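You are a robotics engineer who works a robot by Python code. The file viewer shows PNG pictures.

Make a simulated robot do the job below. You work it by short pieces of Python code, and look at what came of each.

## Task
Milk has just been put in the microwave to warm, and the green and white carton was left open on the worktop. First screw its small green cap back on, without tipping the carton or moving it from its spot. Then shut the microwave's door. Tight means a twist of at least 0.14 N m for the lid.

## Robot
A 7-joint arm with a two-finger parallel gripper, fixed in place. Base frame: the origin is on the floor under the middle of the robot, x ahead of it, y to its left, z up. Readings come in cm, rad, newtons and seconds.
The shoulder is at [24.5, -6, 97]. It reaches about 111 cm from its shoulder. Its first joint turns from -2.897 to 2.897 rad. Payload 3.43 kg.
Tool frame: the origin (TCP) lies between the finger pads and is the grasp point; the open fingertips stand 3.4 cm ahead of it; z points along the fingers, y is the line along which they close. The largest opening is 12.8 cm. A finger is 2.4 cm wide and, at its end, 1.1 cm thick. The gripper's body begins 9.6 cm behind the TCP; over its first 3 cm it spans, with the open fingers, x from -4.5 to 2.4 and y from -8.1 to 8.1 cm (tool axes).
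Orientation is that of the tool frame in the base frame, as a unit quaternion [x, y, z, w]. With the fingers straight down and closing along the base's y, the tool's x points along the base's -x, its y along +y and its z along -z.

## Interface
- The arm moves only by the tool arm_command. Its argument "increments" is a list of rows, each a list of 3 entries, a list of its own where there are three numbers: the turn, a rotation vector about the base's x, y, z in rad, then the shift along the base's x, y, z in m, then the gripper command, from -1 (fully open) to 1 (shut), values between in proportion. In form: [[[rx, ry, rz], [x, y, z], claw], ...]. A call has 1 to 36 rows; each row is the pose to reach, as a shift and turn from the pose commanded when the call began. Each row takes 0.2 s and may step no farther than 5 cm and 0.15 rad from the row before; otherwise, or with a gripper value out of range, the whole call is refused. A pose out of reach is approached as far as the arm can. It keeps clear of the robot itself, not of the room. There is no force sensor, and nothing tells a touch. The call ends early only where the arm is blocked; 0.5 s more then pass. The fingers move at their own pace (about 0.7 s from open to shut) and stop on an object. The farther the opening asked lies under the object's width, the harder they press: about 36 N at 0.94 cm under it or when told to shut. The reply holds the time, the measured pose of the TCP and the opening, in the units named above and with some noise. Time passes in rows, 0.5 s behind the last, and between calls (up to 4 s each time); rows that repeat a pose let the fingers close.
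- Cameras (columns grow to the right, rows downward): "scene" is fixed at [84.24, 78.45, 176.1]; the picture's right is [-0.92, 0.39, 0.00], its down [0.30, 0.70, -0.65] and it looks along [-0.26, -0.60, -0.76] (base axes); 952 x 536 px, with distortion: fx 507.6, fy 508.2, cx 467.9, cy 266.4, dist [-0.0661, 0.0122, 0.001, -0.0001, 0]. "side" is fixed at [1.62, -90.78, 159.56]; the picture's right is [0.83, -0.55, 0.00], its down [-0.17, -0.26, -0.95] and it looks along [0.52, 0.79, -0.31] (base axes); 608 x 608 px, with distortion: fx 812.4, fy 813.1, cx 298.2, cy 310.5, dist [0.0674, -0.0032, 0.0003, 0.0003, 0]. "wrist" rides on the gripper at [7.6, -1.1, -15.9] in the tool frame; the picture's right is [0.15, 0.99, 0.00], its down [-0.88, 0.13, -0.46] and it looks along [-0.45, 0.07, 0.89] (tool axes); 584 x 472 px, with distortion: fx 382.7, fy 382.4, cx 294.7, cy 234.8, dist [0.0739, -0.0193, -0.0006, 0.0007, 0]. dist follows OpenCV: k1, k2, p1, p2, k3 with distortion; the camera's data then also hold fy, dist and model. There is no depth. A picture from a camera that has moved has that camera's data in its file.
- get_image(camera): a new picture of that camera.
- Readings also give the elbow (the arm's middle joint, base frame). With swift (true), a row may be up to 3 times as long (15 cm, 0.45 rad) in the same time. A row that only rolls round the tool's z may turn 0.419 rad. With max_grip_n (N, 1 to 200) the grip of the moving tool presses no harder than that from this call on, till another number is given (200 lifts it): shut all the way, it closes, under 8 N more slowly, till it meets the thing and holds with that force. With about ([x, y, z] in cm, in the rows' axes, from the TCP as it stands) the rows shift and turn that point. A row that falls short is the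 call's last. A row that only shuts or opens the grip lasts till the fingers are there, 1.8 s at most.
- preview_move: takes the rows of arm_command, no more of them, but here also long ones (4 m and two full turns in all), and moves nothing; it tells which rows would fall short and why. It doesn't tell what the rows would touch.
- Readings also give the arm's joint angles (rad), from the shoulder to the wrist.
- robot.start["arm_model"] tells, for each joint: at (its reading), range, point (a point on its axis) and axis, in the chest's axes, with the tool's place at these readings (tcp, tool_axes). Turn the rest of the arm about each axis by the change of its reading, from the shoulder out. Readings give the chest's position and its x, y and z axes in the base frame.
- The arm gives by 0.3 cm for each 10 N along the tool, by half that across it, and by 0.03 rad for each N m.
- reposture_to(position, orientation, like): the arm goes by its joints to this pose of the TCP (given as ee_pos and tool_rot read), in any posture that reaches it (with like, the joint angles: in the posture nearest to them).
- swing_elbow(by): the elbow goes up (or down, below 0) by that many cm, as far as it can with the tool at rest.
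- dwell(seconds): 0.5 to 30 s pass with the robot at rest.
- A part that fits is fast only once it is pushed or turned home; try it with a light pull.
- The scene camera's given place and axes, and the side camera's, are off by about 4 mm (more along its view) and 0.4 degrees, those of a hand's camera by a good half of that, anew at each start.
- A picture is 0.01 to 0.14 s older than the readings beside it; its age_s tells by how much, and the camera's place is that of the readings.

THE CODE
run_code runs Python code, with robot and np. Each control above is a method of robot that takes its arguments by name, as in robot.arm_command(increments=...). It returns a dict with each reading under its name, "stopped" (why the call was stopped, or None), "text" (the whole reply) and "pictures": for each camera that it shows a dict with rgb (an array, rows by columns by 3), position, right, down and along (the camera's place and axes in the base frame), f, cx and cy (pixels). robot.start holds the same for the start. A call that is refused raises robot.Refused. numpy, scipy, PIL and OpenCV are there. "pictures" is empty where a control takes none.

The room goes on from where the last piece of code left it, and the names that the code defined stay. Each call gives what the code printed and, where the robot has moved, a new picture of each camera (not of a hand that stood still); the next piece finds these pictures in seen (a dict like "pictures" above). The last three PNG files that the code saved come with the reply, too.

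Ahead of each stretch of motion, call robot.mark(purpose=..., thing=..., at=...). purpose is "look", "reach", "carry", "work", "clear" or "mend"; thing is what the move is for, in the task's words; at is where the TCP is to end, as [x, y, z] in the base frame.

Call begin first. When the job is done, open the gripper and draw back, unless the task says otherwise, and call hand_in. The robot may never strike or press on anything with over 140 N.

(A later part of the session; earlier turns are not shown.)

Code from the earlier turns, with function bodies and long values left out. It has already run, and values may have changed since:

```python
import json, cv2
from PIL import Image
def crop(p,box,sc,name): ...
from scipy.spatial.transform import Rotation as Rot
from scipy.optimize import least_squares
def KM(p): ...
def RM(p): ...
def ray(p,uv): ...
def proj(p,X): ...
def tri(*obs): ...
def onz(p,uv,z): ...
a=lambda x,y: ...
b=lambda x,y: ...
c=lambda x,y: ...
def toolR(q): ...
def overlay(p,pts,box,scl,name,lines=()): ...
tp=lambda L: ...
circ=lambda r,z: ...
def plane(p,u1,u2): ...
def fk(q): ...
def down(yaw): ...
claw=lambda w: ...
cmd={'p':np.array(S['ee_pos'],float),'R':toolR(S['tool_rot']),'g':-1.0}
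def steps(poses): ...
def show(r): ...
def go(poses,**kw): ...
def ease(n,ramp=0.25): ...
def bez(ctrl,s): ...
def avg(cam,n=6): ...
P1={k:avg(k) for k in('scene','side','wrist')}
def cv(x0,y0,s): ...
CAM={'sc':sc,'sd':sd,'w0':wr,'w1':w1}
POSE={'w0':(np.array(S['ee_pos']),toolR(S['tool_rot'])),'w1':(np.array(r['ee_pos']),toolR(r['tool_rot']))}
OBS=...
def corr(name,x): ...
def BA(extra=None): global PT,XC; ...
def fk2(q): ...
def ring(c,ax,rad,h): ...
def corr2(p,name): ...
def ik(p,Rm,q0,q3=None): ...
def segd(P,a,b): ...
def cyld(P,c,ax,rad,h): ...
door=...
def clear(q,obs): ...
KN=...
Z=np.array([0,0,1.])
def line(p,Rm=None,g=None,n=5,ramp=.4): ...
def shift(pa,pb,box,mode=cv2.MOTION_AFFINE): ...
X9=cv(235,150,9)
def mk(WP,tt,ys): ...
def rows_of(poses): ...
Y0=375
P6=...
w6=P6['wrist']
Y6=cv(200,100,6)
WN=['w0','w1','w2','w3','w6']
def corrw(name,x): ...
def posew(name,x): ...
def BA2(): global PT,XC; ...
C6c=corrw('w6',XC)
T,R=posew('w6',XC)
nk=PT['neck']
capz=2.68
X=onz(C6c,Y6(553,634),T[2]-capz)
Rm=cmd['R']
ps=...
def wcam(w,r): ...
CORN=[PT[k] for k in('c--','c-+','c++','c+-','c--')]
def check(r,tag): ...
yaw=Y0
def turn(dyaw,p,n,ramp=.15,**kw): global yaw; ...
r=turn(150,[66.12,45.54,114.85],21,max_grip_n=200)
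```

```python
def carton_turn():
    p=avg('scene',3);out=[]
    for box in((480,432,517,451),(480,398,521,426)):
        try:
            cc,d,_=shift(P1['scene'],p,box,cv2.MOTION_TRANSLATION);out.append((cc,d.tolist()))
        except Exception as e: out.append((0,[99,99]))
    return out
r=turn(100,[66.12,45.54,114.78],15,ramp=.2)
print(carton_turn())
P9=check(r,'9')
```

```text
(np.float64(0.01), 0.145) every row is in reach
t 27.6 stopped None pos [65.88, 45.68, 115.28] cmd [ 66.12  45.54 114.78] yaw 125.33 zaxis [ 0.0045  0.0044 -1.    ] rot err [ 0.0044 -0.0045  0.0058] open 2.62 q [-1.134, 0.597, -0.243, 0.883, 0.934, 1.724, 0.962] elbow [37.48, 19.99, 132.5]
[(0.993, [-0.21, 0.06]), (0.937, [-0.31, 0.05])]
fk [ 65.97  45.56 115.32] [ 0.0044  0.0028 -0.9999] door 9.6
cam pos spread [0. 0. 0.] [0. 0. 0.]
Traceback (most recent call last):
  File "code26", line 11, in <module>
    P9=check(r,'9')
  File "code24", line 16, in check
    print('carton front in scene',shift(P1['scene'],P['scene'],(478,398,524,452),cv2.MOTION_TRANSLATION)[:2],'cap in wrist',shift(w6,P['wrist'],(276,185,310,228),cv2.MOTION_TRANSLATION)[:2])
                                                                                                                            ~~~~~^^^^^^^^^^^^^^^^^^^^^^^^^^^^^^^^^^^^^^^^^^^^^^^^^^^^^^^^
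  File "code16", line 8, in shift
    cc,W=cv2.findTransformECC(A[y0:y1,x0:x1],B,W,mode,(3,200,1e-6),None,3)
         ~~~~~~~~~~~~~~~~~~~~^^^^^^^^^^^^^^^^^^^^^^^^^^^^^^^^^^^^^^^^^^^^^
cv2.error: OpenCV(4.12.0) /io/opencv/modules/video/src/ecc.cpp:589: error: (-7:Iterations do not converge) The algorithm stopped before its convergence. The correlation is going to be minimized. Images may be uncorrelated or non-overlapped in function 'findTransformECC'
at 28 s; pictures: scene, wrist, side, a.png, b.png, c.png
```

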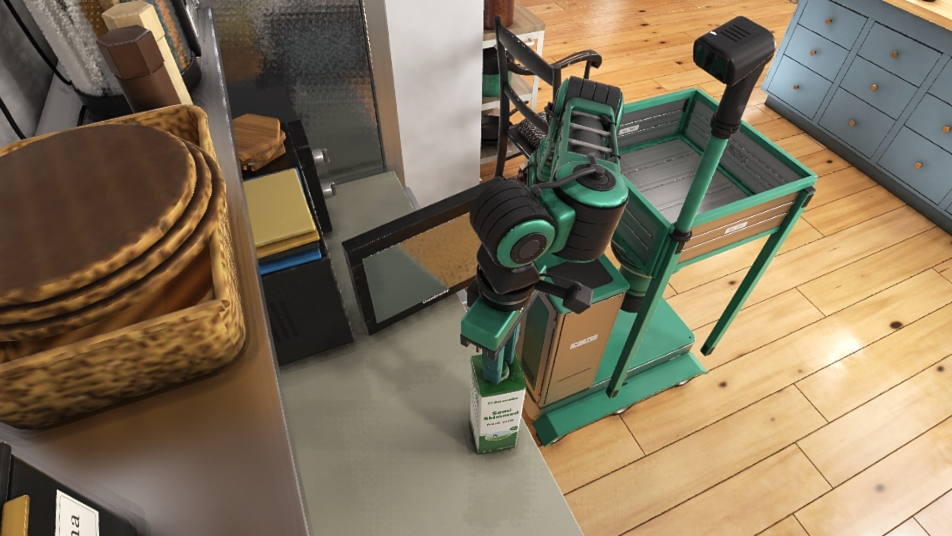

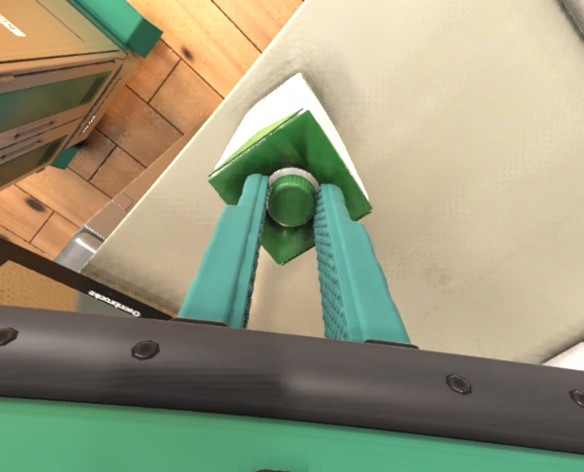

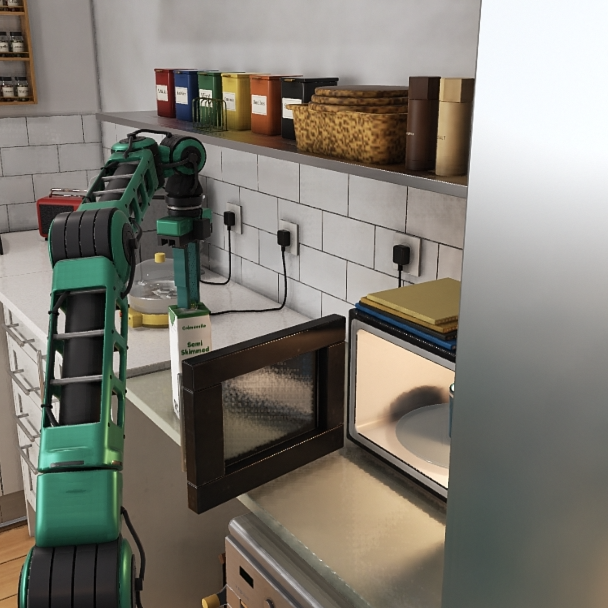

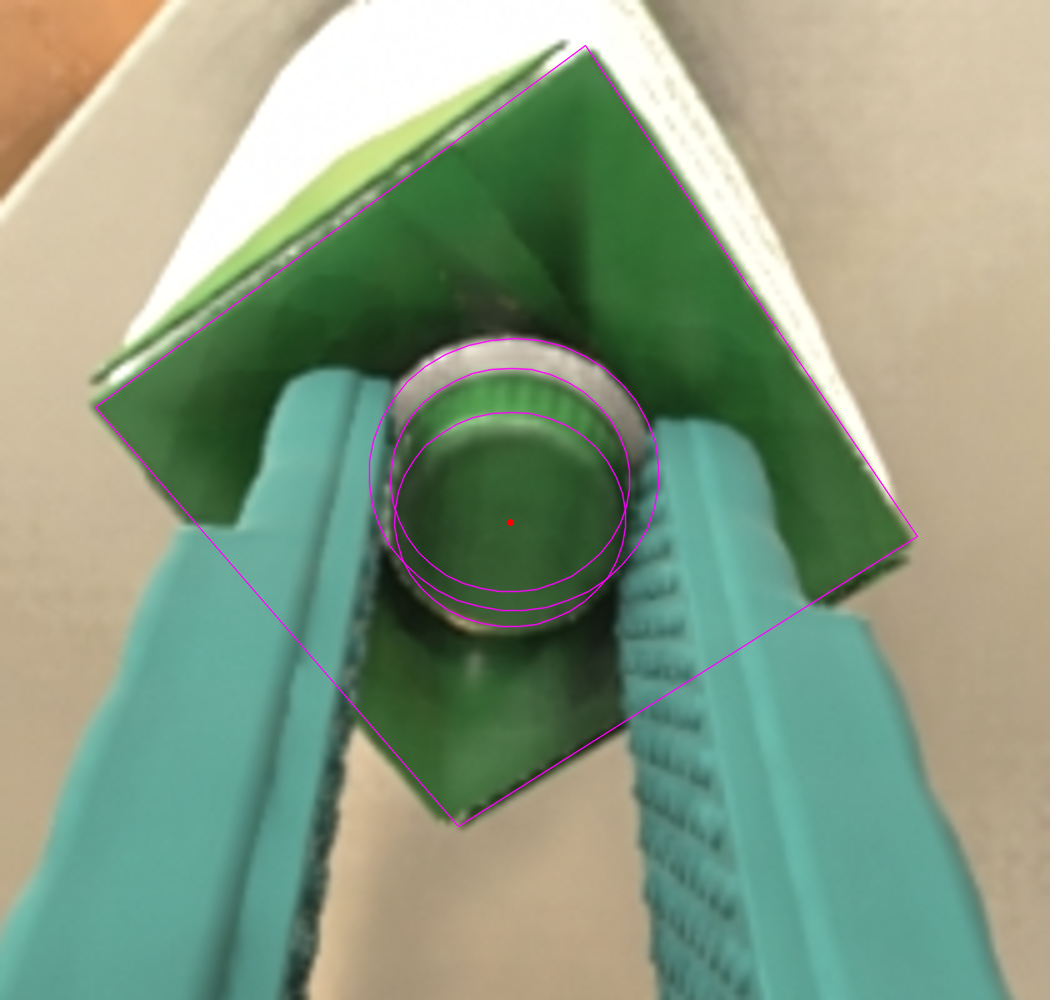

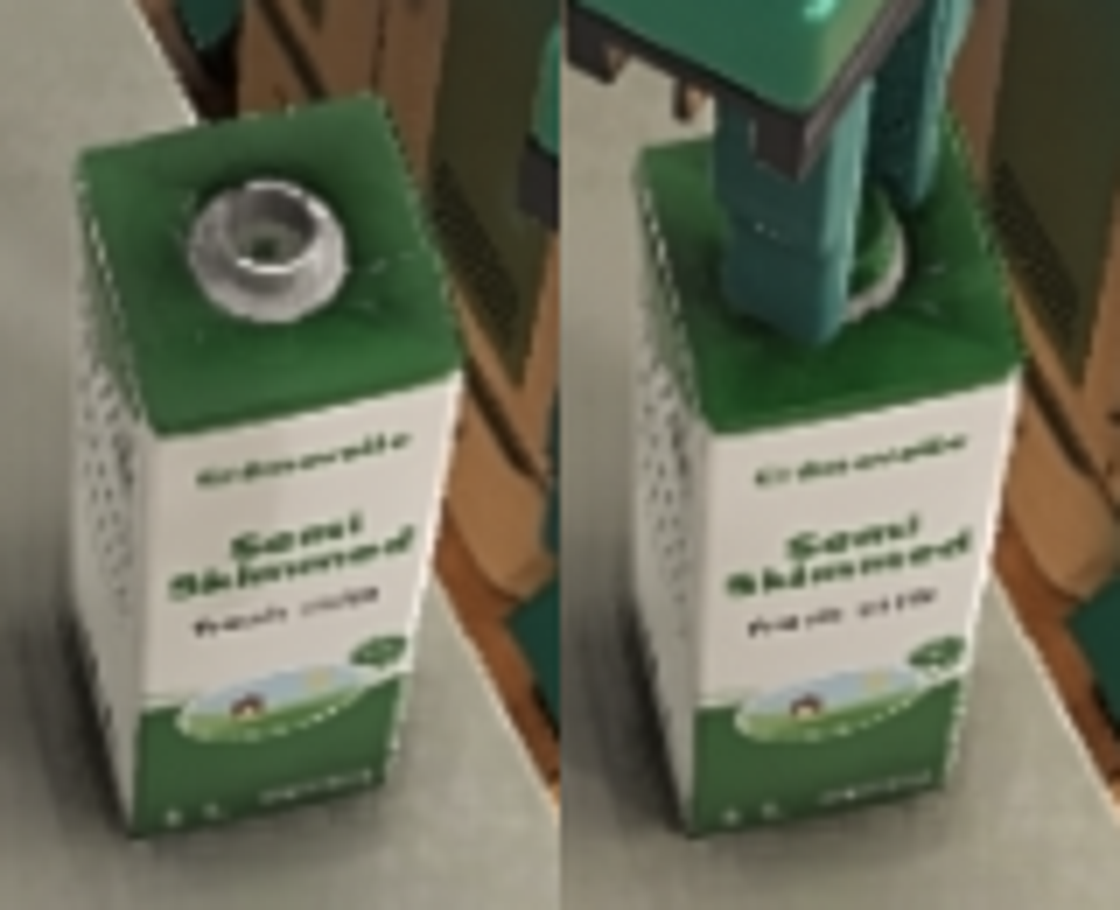

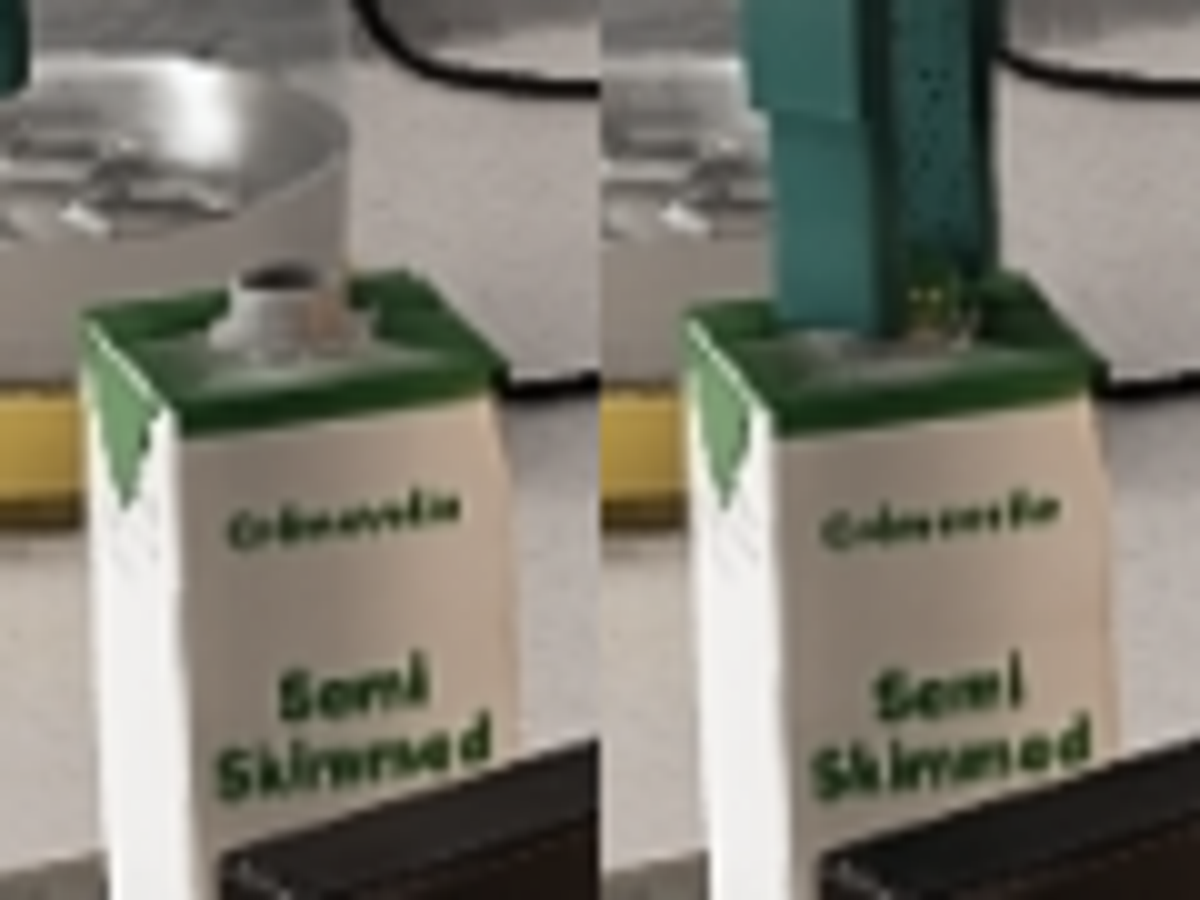

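```python
def step_turn(d,z):
    global yaw
    n=int(np.ceil(np.radians(d)/.149));p0=cmd['p'].copy();p=np.array([66.12,45.56,z])
    ps=[(p0+(p-p0)*(i+1)/n,down(yaw-d*(i+1)/n),1.0) for i in range(n)]
    pv=robot.preview_move(increments=rows_of(ps))['text']
    if pv!='every row is in reach':print(pv);return None
    r=go(ps);yaw-=d;return r
last=-0.21;z=114.72
for d in(25,20,20,20,20):
    rr=step_turn(d,z)
    if rr is None:break
    r=rr;ct=carton_turn();print('   total',Y0-yaw,'carton',ct,'fk z',fk2(r['joint angles'])[0][2].round(2))
    if abs(ct[0][1][0]-last)>.6 or ct[0][0]<.93 or r['stopped'] or r['ee_pos'][2]-z<.35:break
    last=ct[0][1][0];z-=.02
def check(r,tag):
    P={k:avg(k,4) for k in('scene','side','wrist')};globals()['P'+tag]=P
    T=np.array(r['ee_pos']);R=toolR(r['tool_rot']);X=T+R@[0,0,2.68]
    overlay(wcam(P['wrist'],r),[X],(190,100,400,300),5,'a.png',[CORN])
    im=np.hstack([P1['scene']['rgb'][335:465,460:540],P['scene']['rgb'][335:465,460:540]]);Image.fromarray(im).resize((1120,910),Image.BICUBIC).save('b.png')
    im=np.hstack([P1['side']['rgb'][275:365,160:220],P['side']['rgb'][275:365,160:220]]);Image.fromarray(im).resize((1200,900),Image.BICUBIC).save('c.png')
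    return P
P10=check(r,'10')
```

```text
t 28.6 stopped None pos [65.88, 45.66, 115.26] cmd [ 66.12  45.56 114.72] yaw 100.39 zaxis [ 0.0054  0.0033 -1.    ] rot err [ 0.0033 -0.0054  0.0068] open 2.62 q [-1.175, 0.635, -0.339, 0.84, 1.03, 1.785, 1.271] elbow [37.25, 21.32, 131.43]
   total 275 carton [(0.89, [-3.06, -1.6]), (0.54, [-3.16, 0.21])] fk z 115.29
cam pos spread [0. 0. 0.] [0. 0. 0.]
at 29 s; pictures: scene, wrist, side, a.png, b.png, c.png
```

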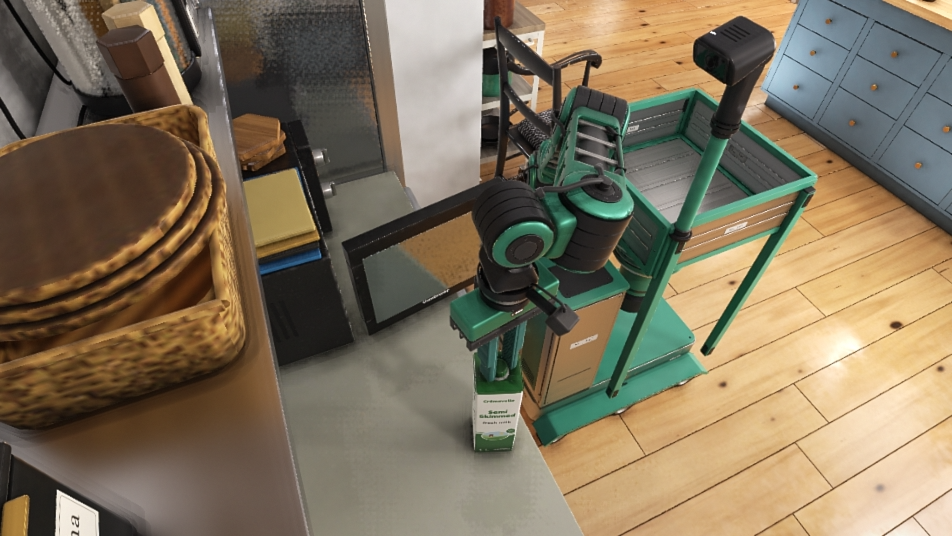

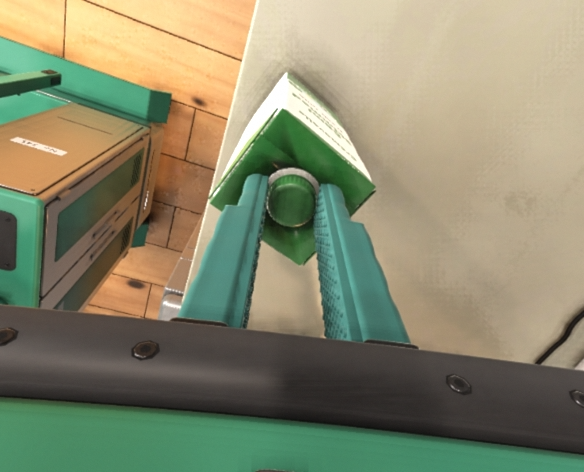

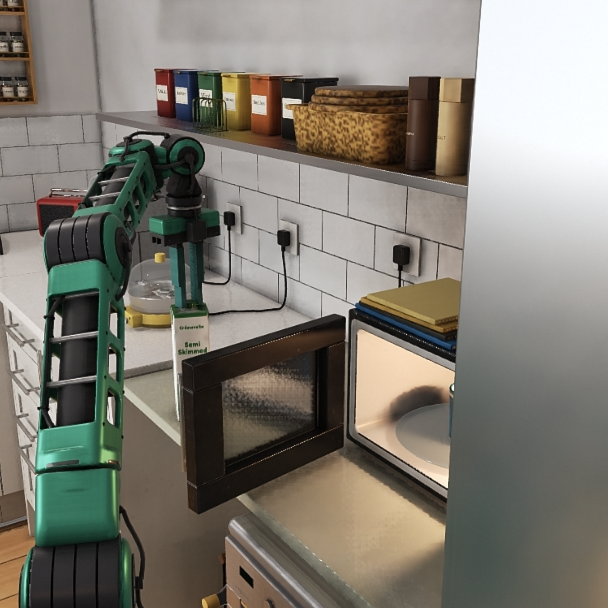

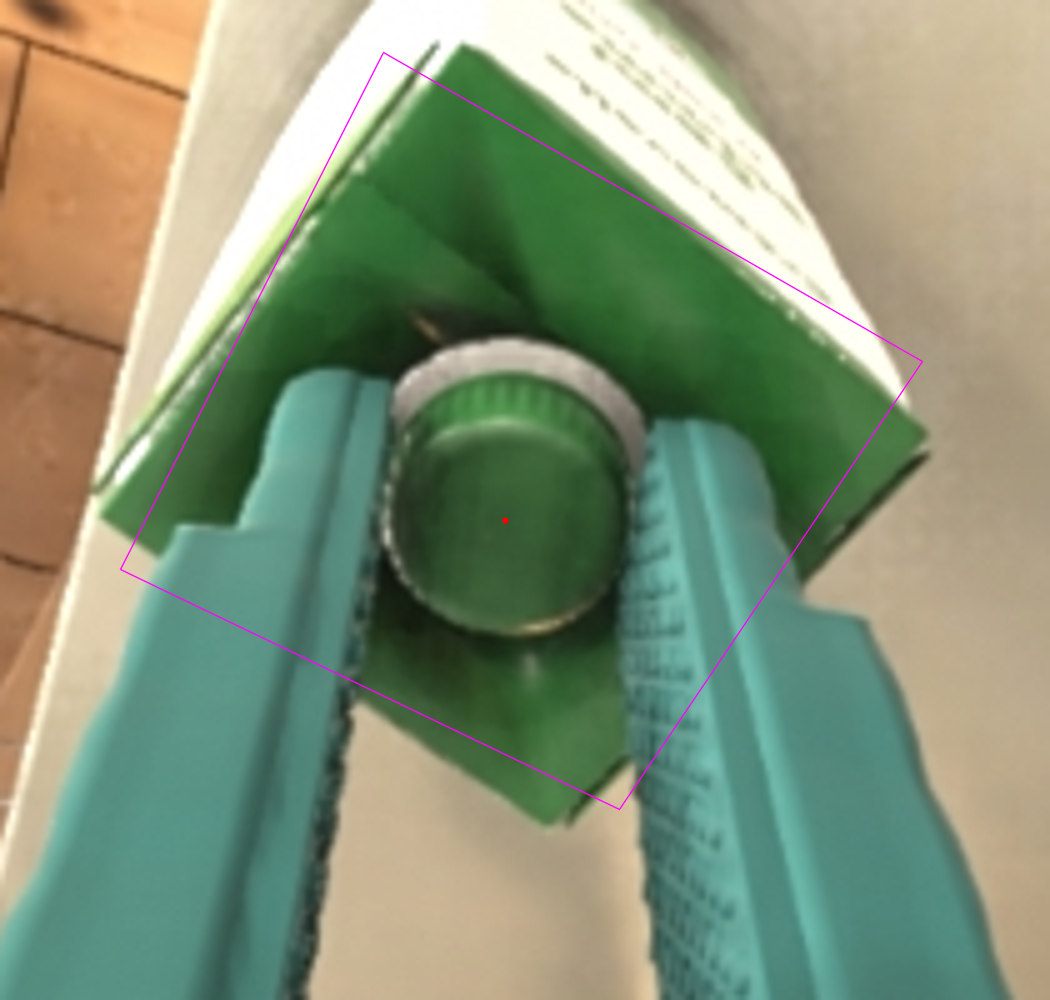

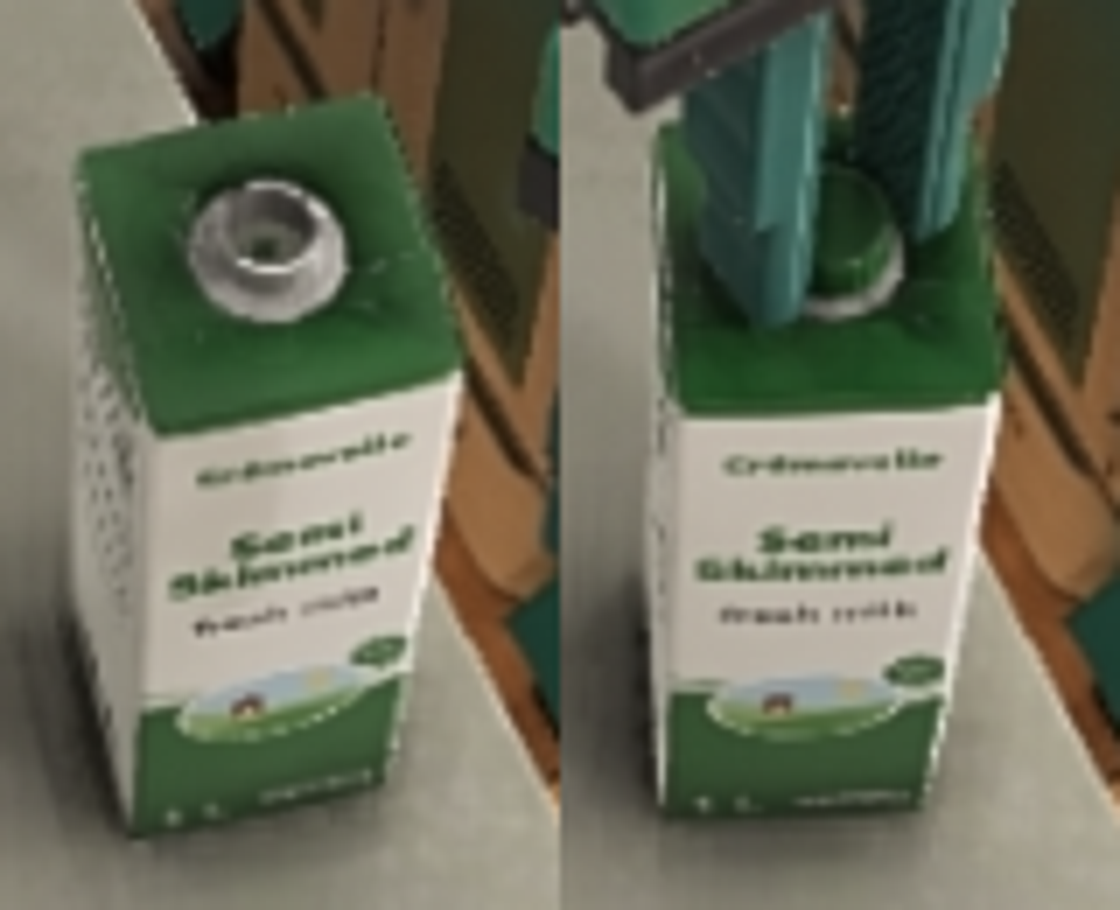

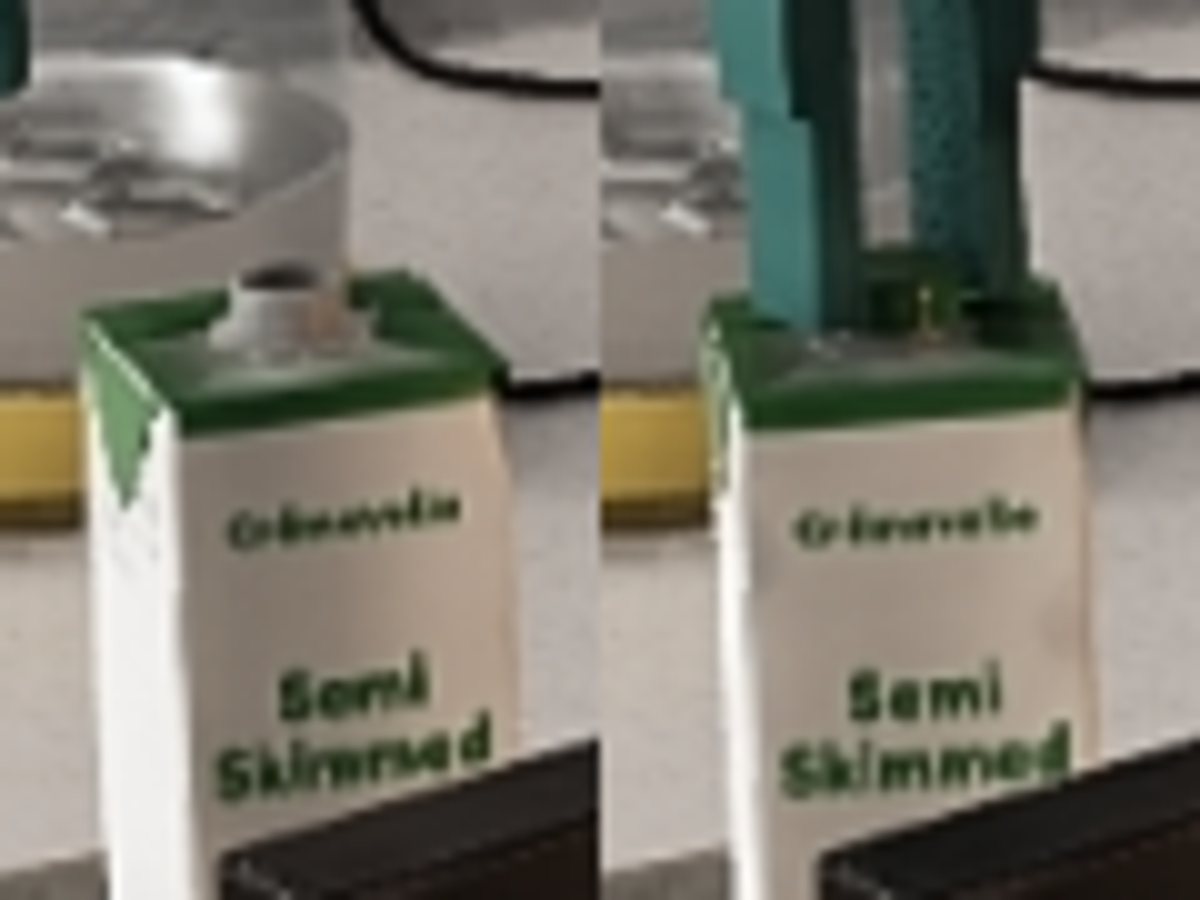

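```python
def top_yaw(P,r,uvs):
    C=wcam(P['wrist'],r);X=np.array([onz(C,uv,111.09) for uv in uvs]);return X
Q5=cv(190,100,5)
X=top_yaw(P10,r,[Q5(100,515),Q5(465,47),Q5(928,435),Q5(553,826)])
def sq(X):
    X0=np.array(CORN[:4])[:,:2];a_=X[:,:2]-X[:,:2].mean(0);b_=X0-X0.mean(0)
    return X[:,:2].mean(0).round(2),round(np.degrees(np.arctan2((b_[:,0]*a_[:,1]-b_[:,1]*a_[:,0]).sum(),(a_*b_).sum())),1)
print('carton centre, turn before',sq(X))
p=np.array([66.12,45.56,114.3])
ps=[(np.array([66.12,45.56,114.5]),down(yaw),1.0),(p,down(yaw-1),1.0),(p,down(yaw-4),1.0),(p,down(yaw-7),1.0)]
r=go(ps);yaw-=7
print(fk2(r['joint angles'])[0].round(2))
P11=check(r,'11')
print('top in wrist',shift(P10['wrist'],P11['wrist'],(250,100,330,150),cv2.MOTION_EUCLIDEAN))
im=np.hstack([P10['wrist']['rgb'][160:240,255:330],P11['wrist']['rgb'][160:240,255:330]]);Image.fromarray(im).resize((1200,640),Image.BICUBIC).save('c.png')
```

```text
carton centre, turn before (array([66. , 45.6]), np.float64(-9.9))
t 29.8 stopped None pos [65.88, 45.42, 115.25] cmd [ 66.12  45.56 114.3 ] yaw 93.4 zaxis [ 0.0056  0.003  -1.    ] rot err [ 0.003  -0.0056  0.007 ] open 2.62 q [-1.171, 0.634, -0.333, 0.843, 1.033, 1.782, 1.391] elbow [37.56, 21.2, 130.84]
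[ 65.97  45.51 115.19]
cam pos spread [0. 0. 0.] [0. 0. 0.]
top in wrist (0.984, array([-4.05,  0.05]), [[0.9980000257492065, 0.06279999762773514], [-0.06279999762773514, 0.9980000257492065]])
at 30 s; pictures: scene, wrist, side, a.png, b.png, c.png
```

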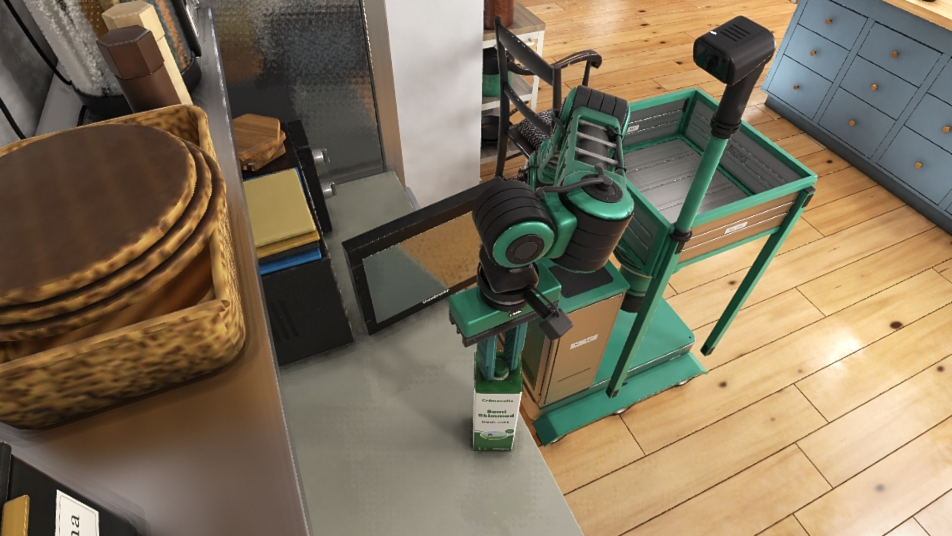

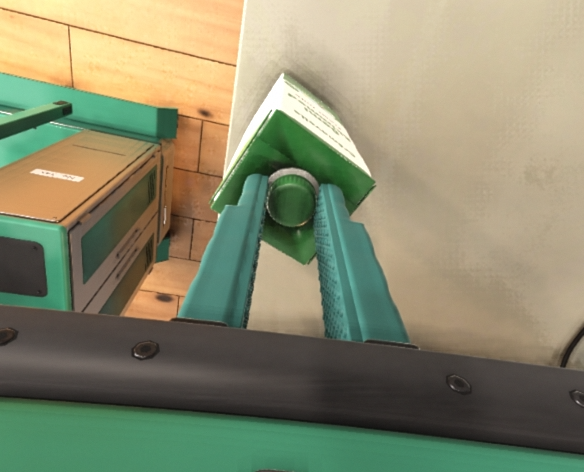

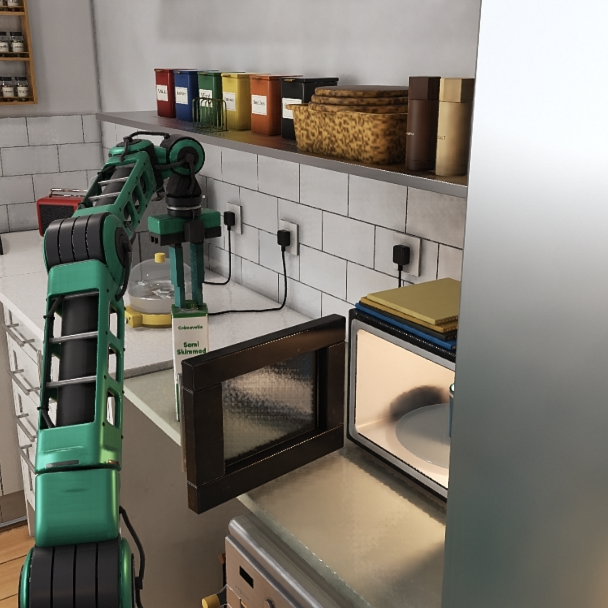

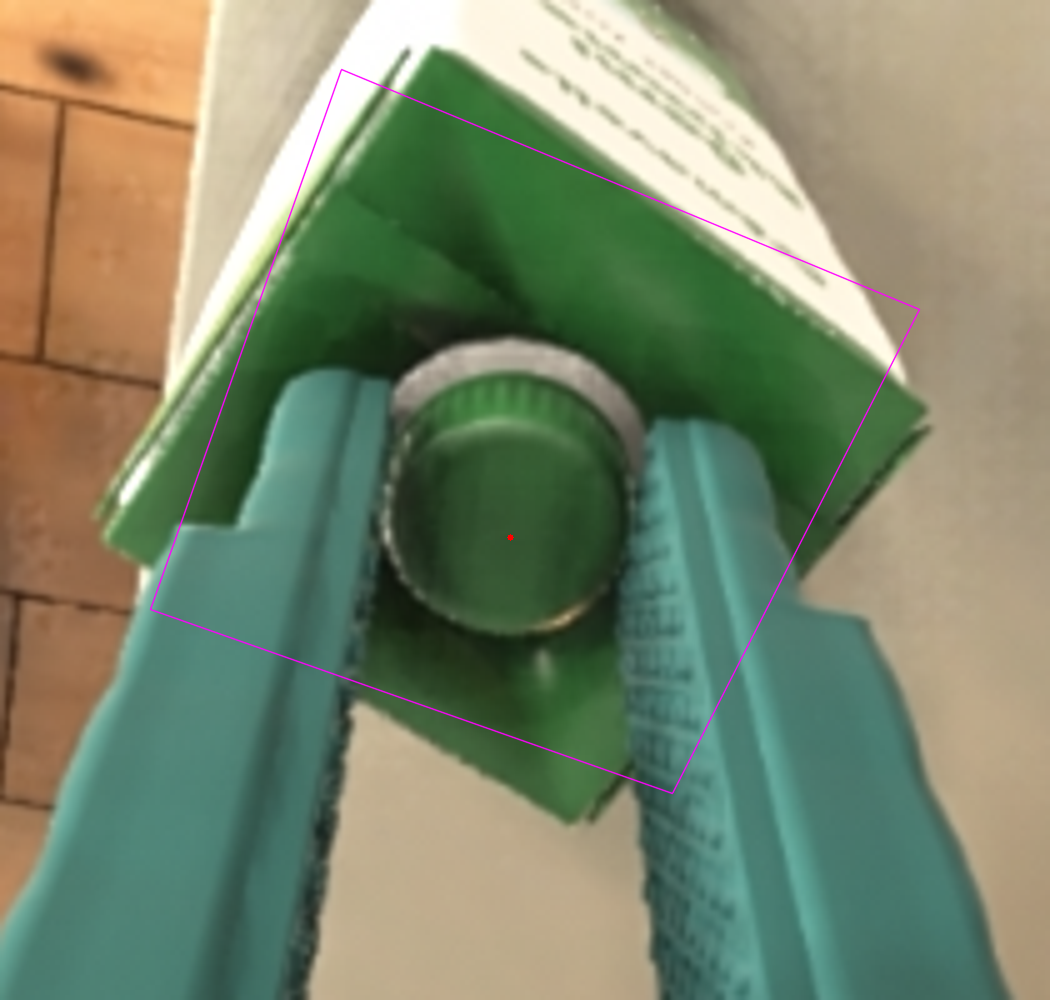

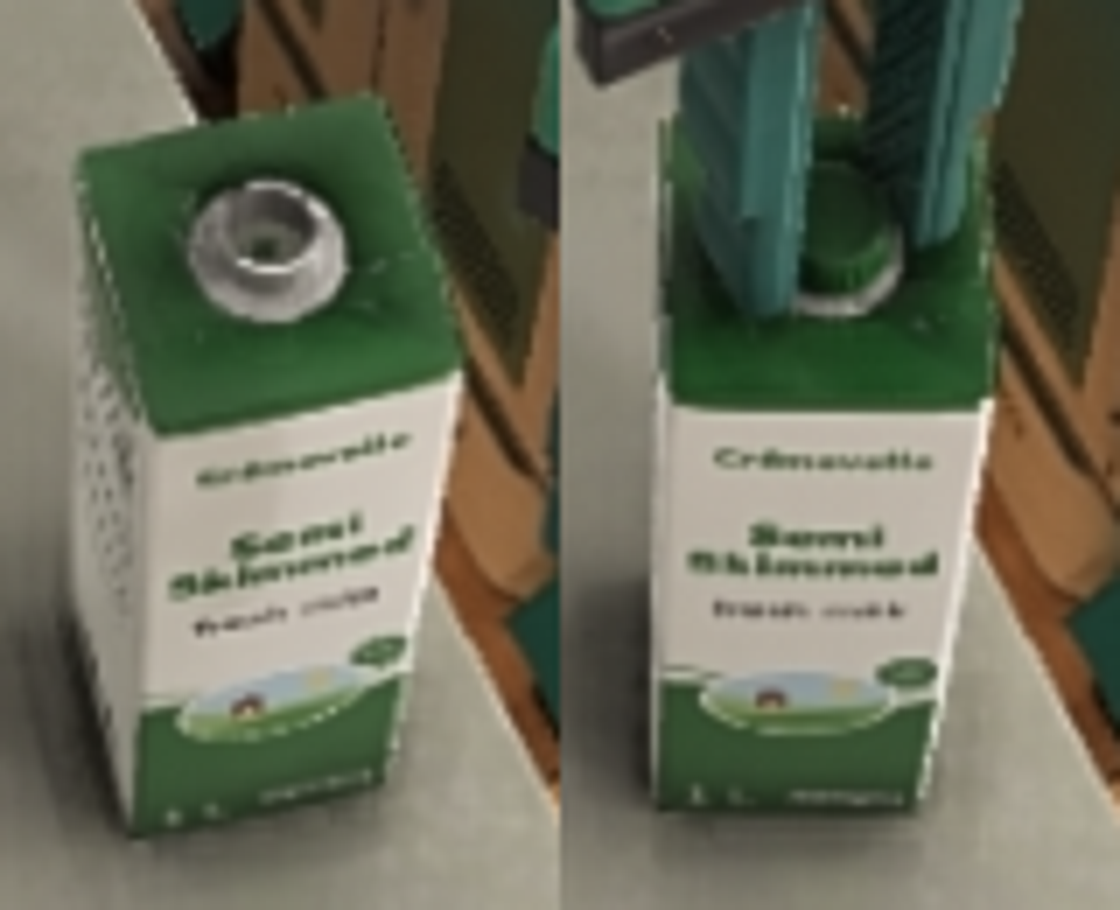

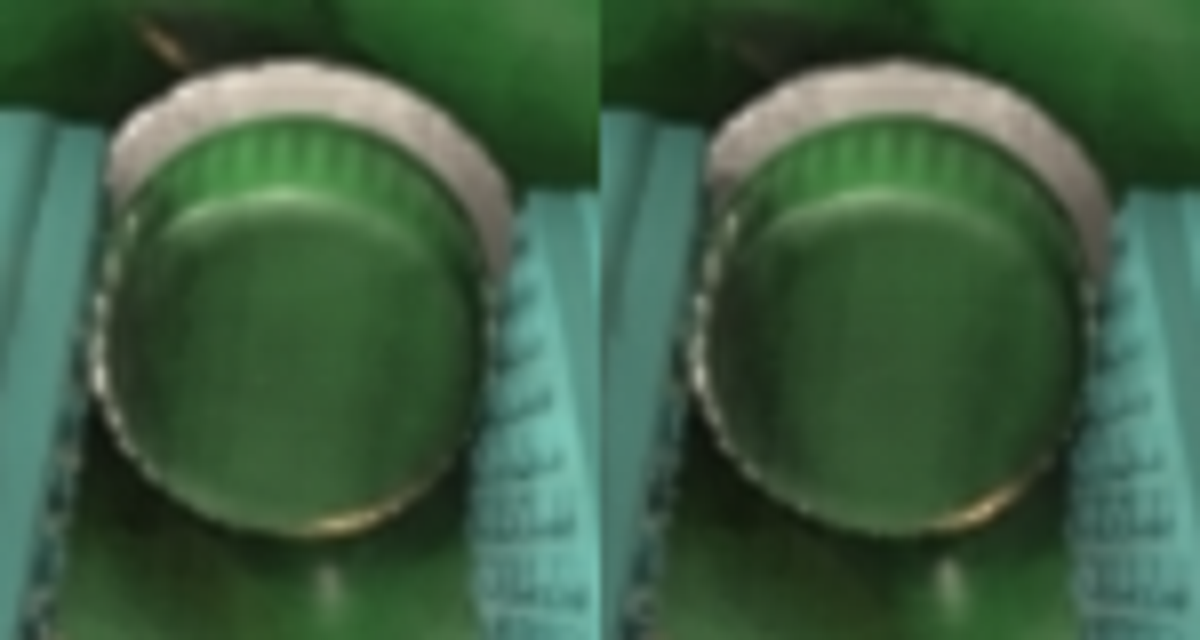

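```python
X=top_yaw(P11,r,[Q5(103,540),Q5(435,48),Q5(928,410),Q5(575,823)]);print('carton centre, turn',sq(X))
SC=corr2(P1['scene'],'sc');SD=corr2(P1['side'],'sd');CAM.pop('_',None)
crop(P1['scene'],(255,105,365,265),7,'a.png')
K7=cv(200,60,3)
for nm,uv,z in(('panel far top front',K7(300,180),115.15),('panel near top front',K7(332,258),115.15),('panel near top back',K7(290,265),115.15),('panel near bottom front',K7(396,513),90.3),('body corner',(327,257),115.15),('body far',K7(262,187),115.15)):
    print(nm,onz(SC,uv,z))
lines=[np.array([[81.2,18,115.15],[81.2,-14,115.15],[81.2,-14,90.3],[81.2,18,90.3],[81.2,18,115.15]]),np.array([[83.9,18,115.15],[83.9,-26,115.15]]),np.array([PT['dhto'],PT['dfto'],PT['dfti'],PT['dhti'],PT['dhto']])]
overlay(SC,[PT['ht'],PT['hb']],(250,100,530,360),4,'b.png',lines)
overlay(SD,[PT['ht'],PT['hb']],(160,270,480,540),3,'c.png',lines)
```

```text
carton centre, turn (array([65.89, 45.54]), np.float64(-13.4))
panel far top front [ 80.71 -25.07 115.15]
panel near top front [ 80.42 -14.37 115.15]
panel near top back [ 83.24 -14.74 115.15]
panel near bottom front [ 80.8  -14.91  90.3 ]
body corner [ 83.94  17.83 115.15]
body far [ 83.44 -25.3  115.15]
at 30 s; pictures: a.png, b.png, c.png
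```

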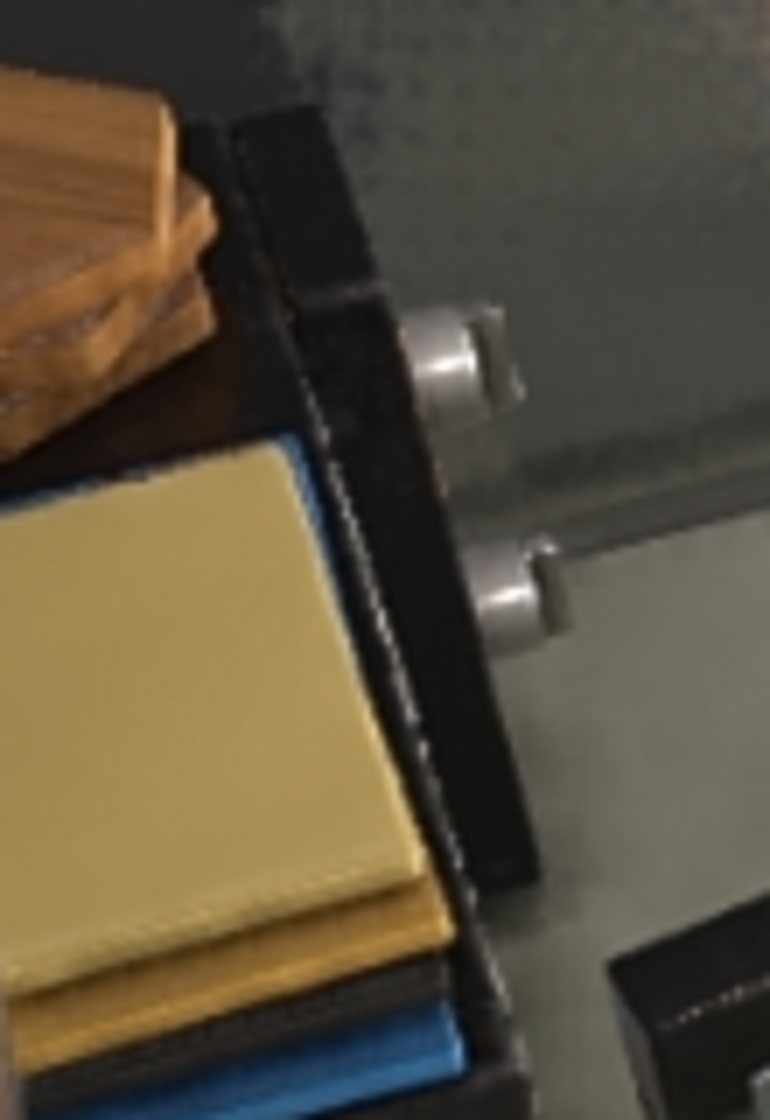

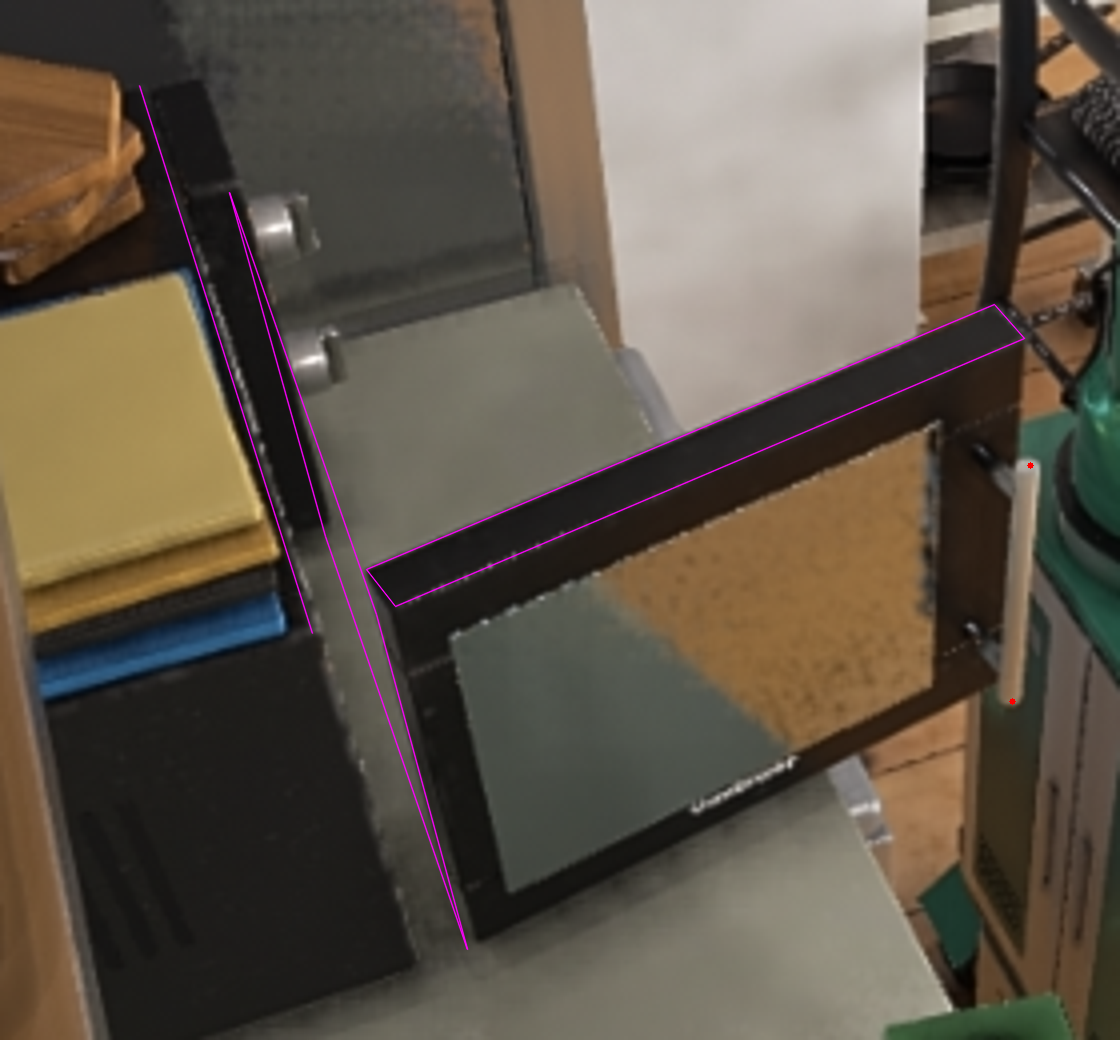

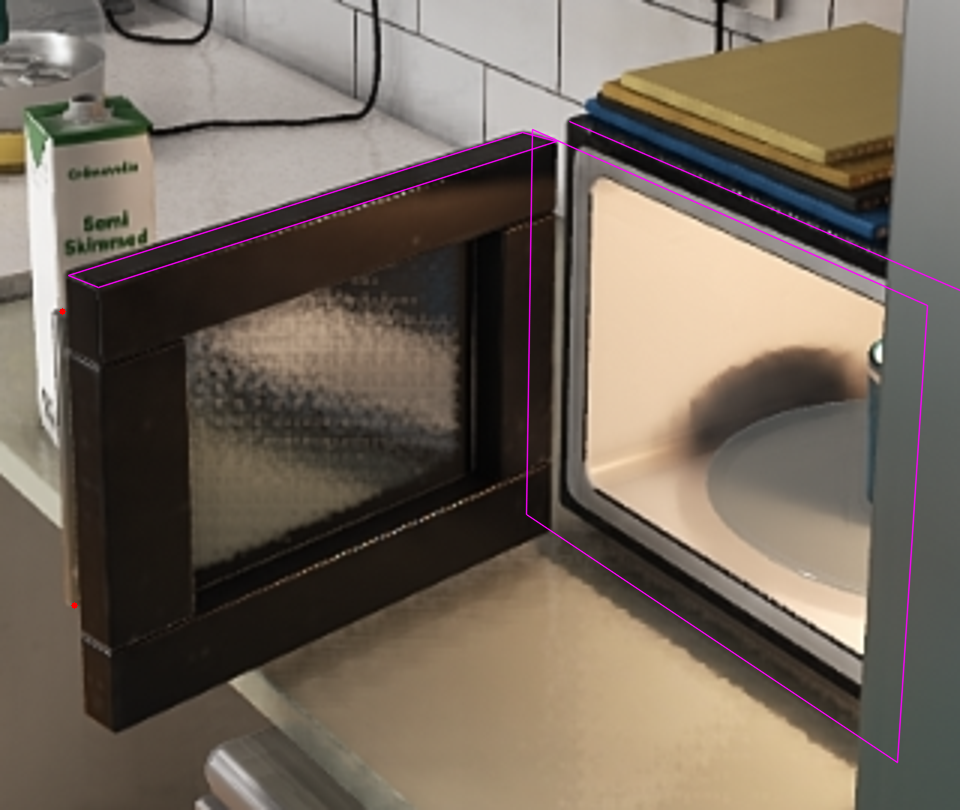

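```python
Rm=cmd['R'];go_=claw(4.8)
robot.mark(purpose="clear",thing="small green cap",at=[65.7,45.0,118.3])
ps=[([66.12,45.56,114.75],Rm,1.0),([66.12,45.56,115.05],Rm,1.0),([66.12,45.56,115.05],Rm,go_),([66.12,45.56,115.8],Rm,go_),([66.08,45.45,117.2],Rm,go_),([65.8,44.8,118.2],Rm,go_)]
r=go([(np.array(p),a_,b_) for p,a_,b_ in ps])
P12=check(r,'12')
print('mug foot',onz(SD,(452,437),93.5))
```

```text
t 31.8 stopped None pos [65.65, 44.79, 118.31] cmd [ 65.8  44.8 118.2] yaw 92.92 zaxis [-0.0042 -0.0015 -1.    ] rot err [-0.0015  0.0042 -0.0015] open 4.78 q [-1.178, 0.609, -0.389, 0.812, 0.878, 1.847, 1.518] elbow [36.83, 20.26, 132.38]
cam pos spread [0. 0. 0.] [0. 0. 0.]
mug foot [95.78  2.94 93.5 ]
at 32 s; pictures: scene, wrist, side, a.png, b.png, c.png
```

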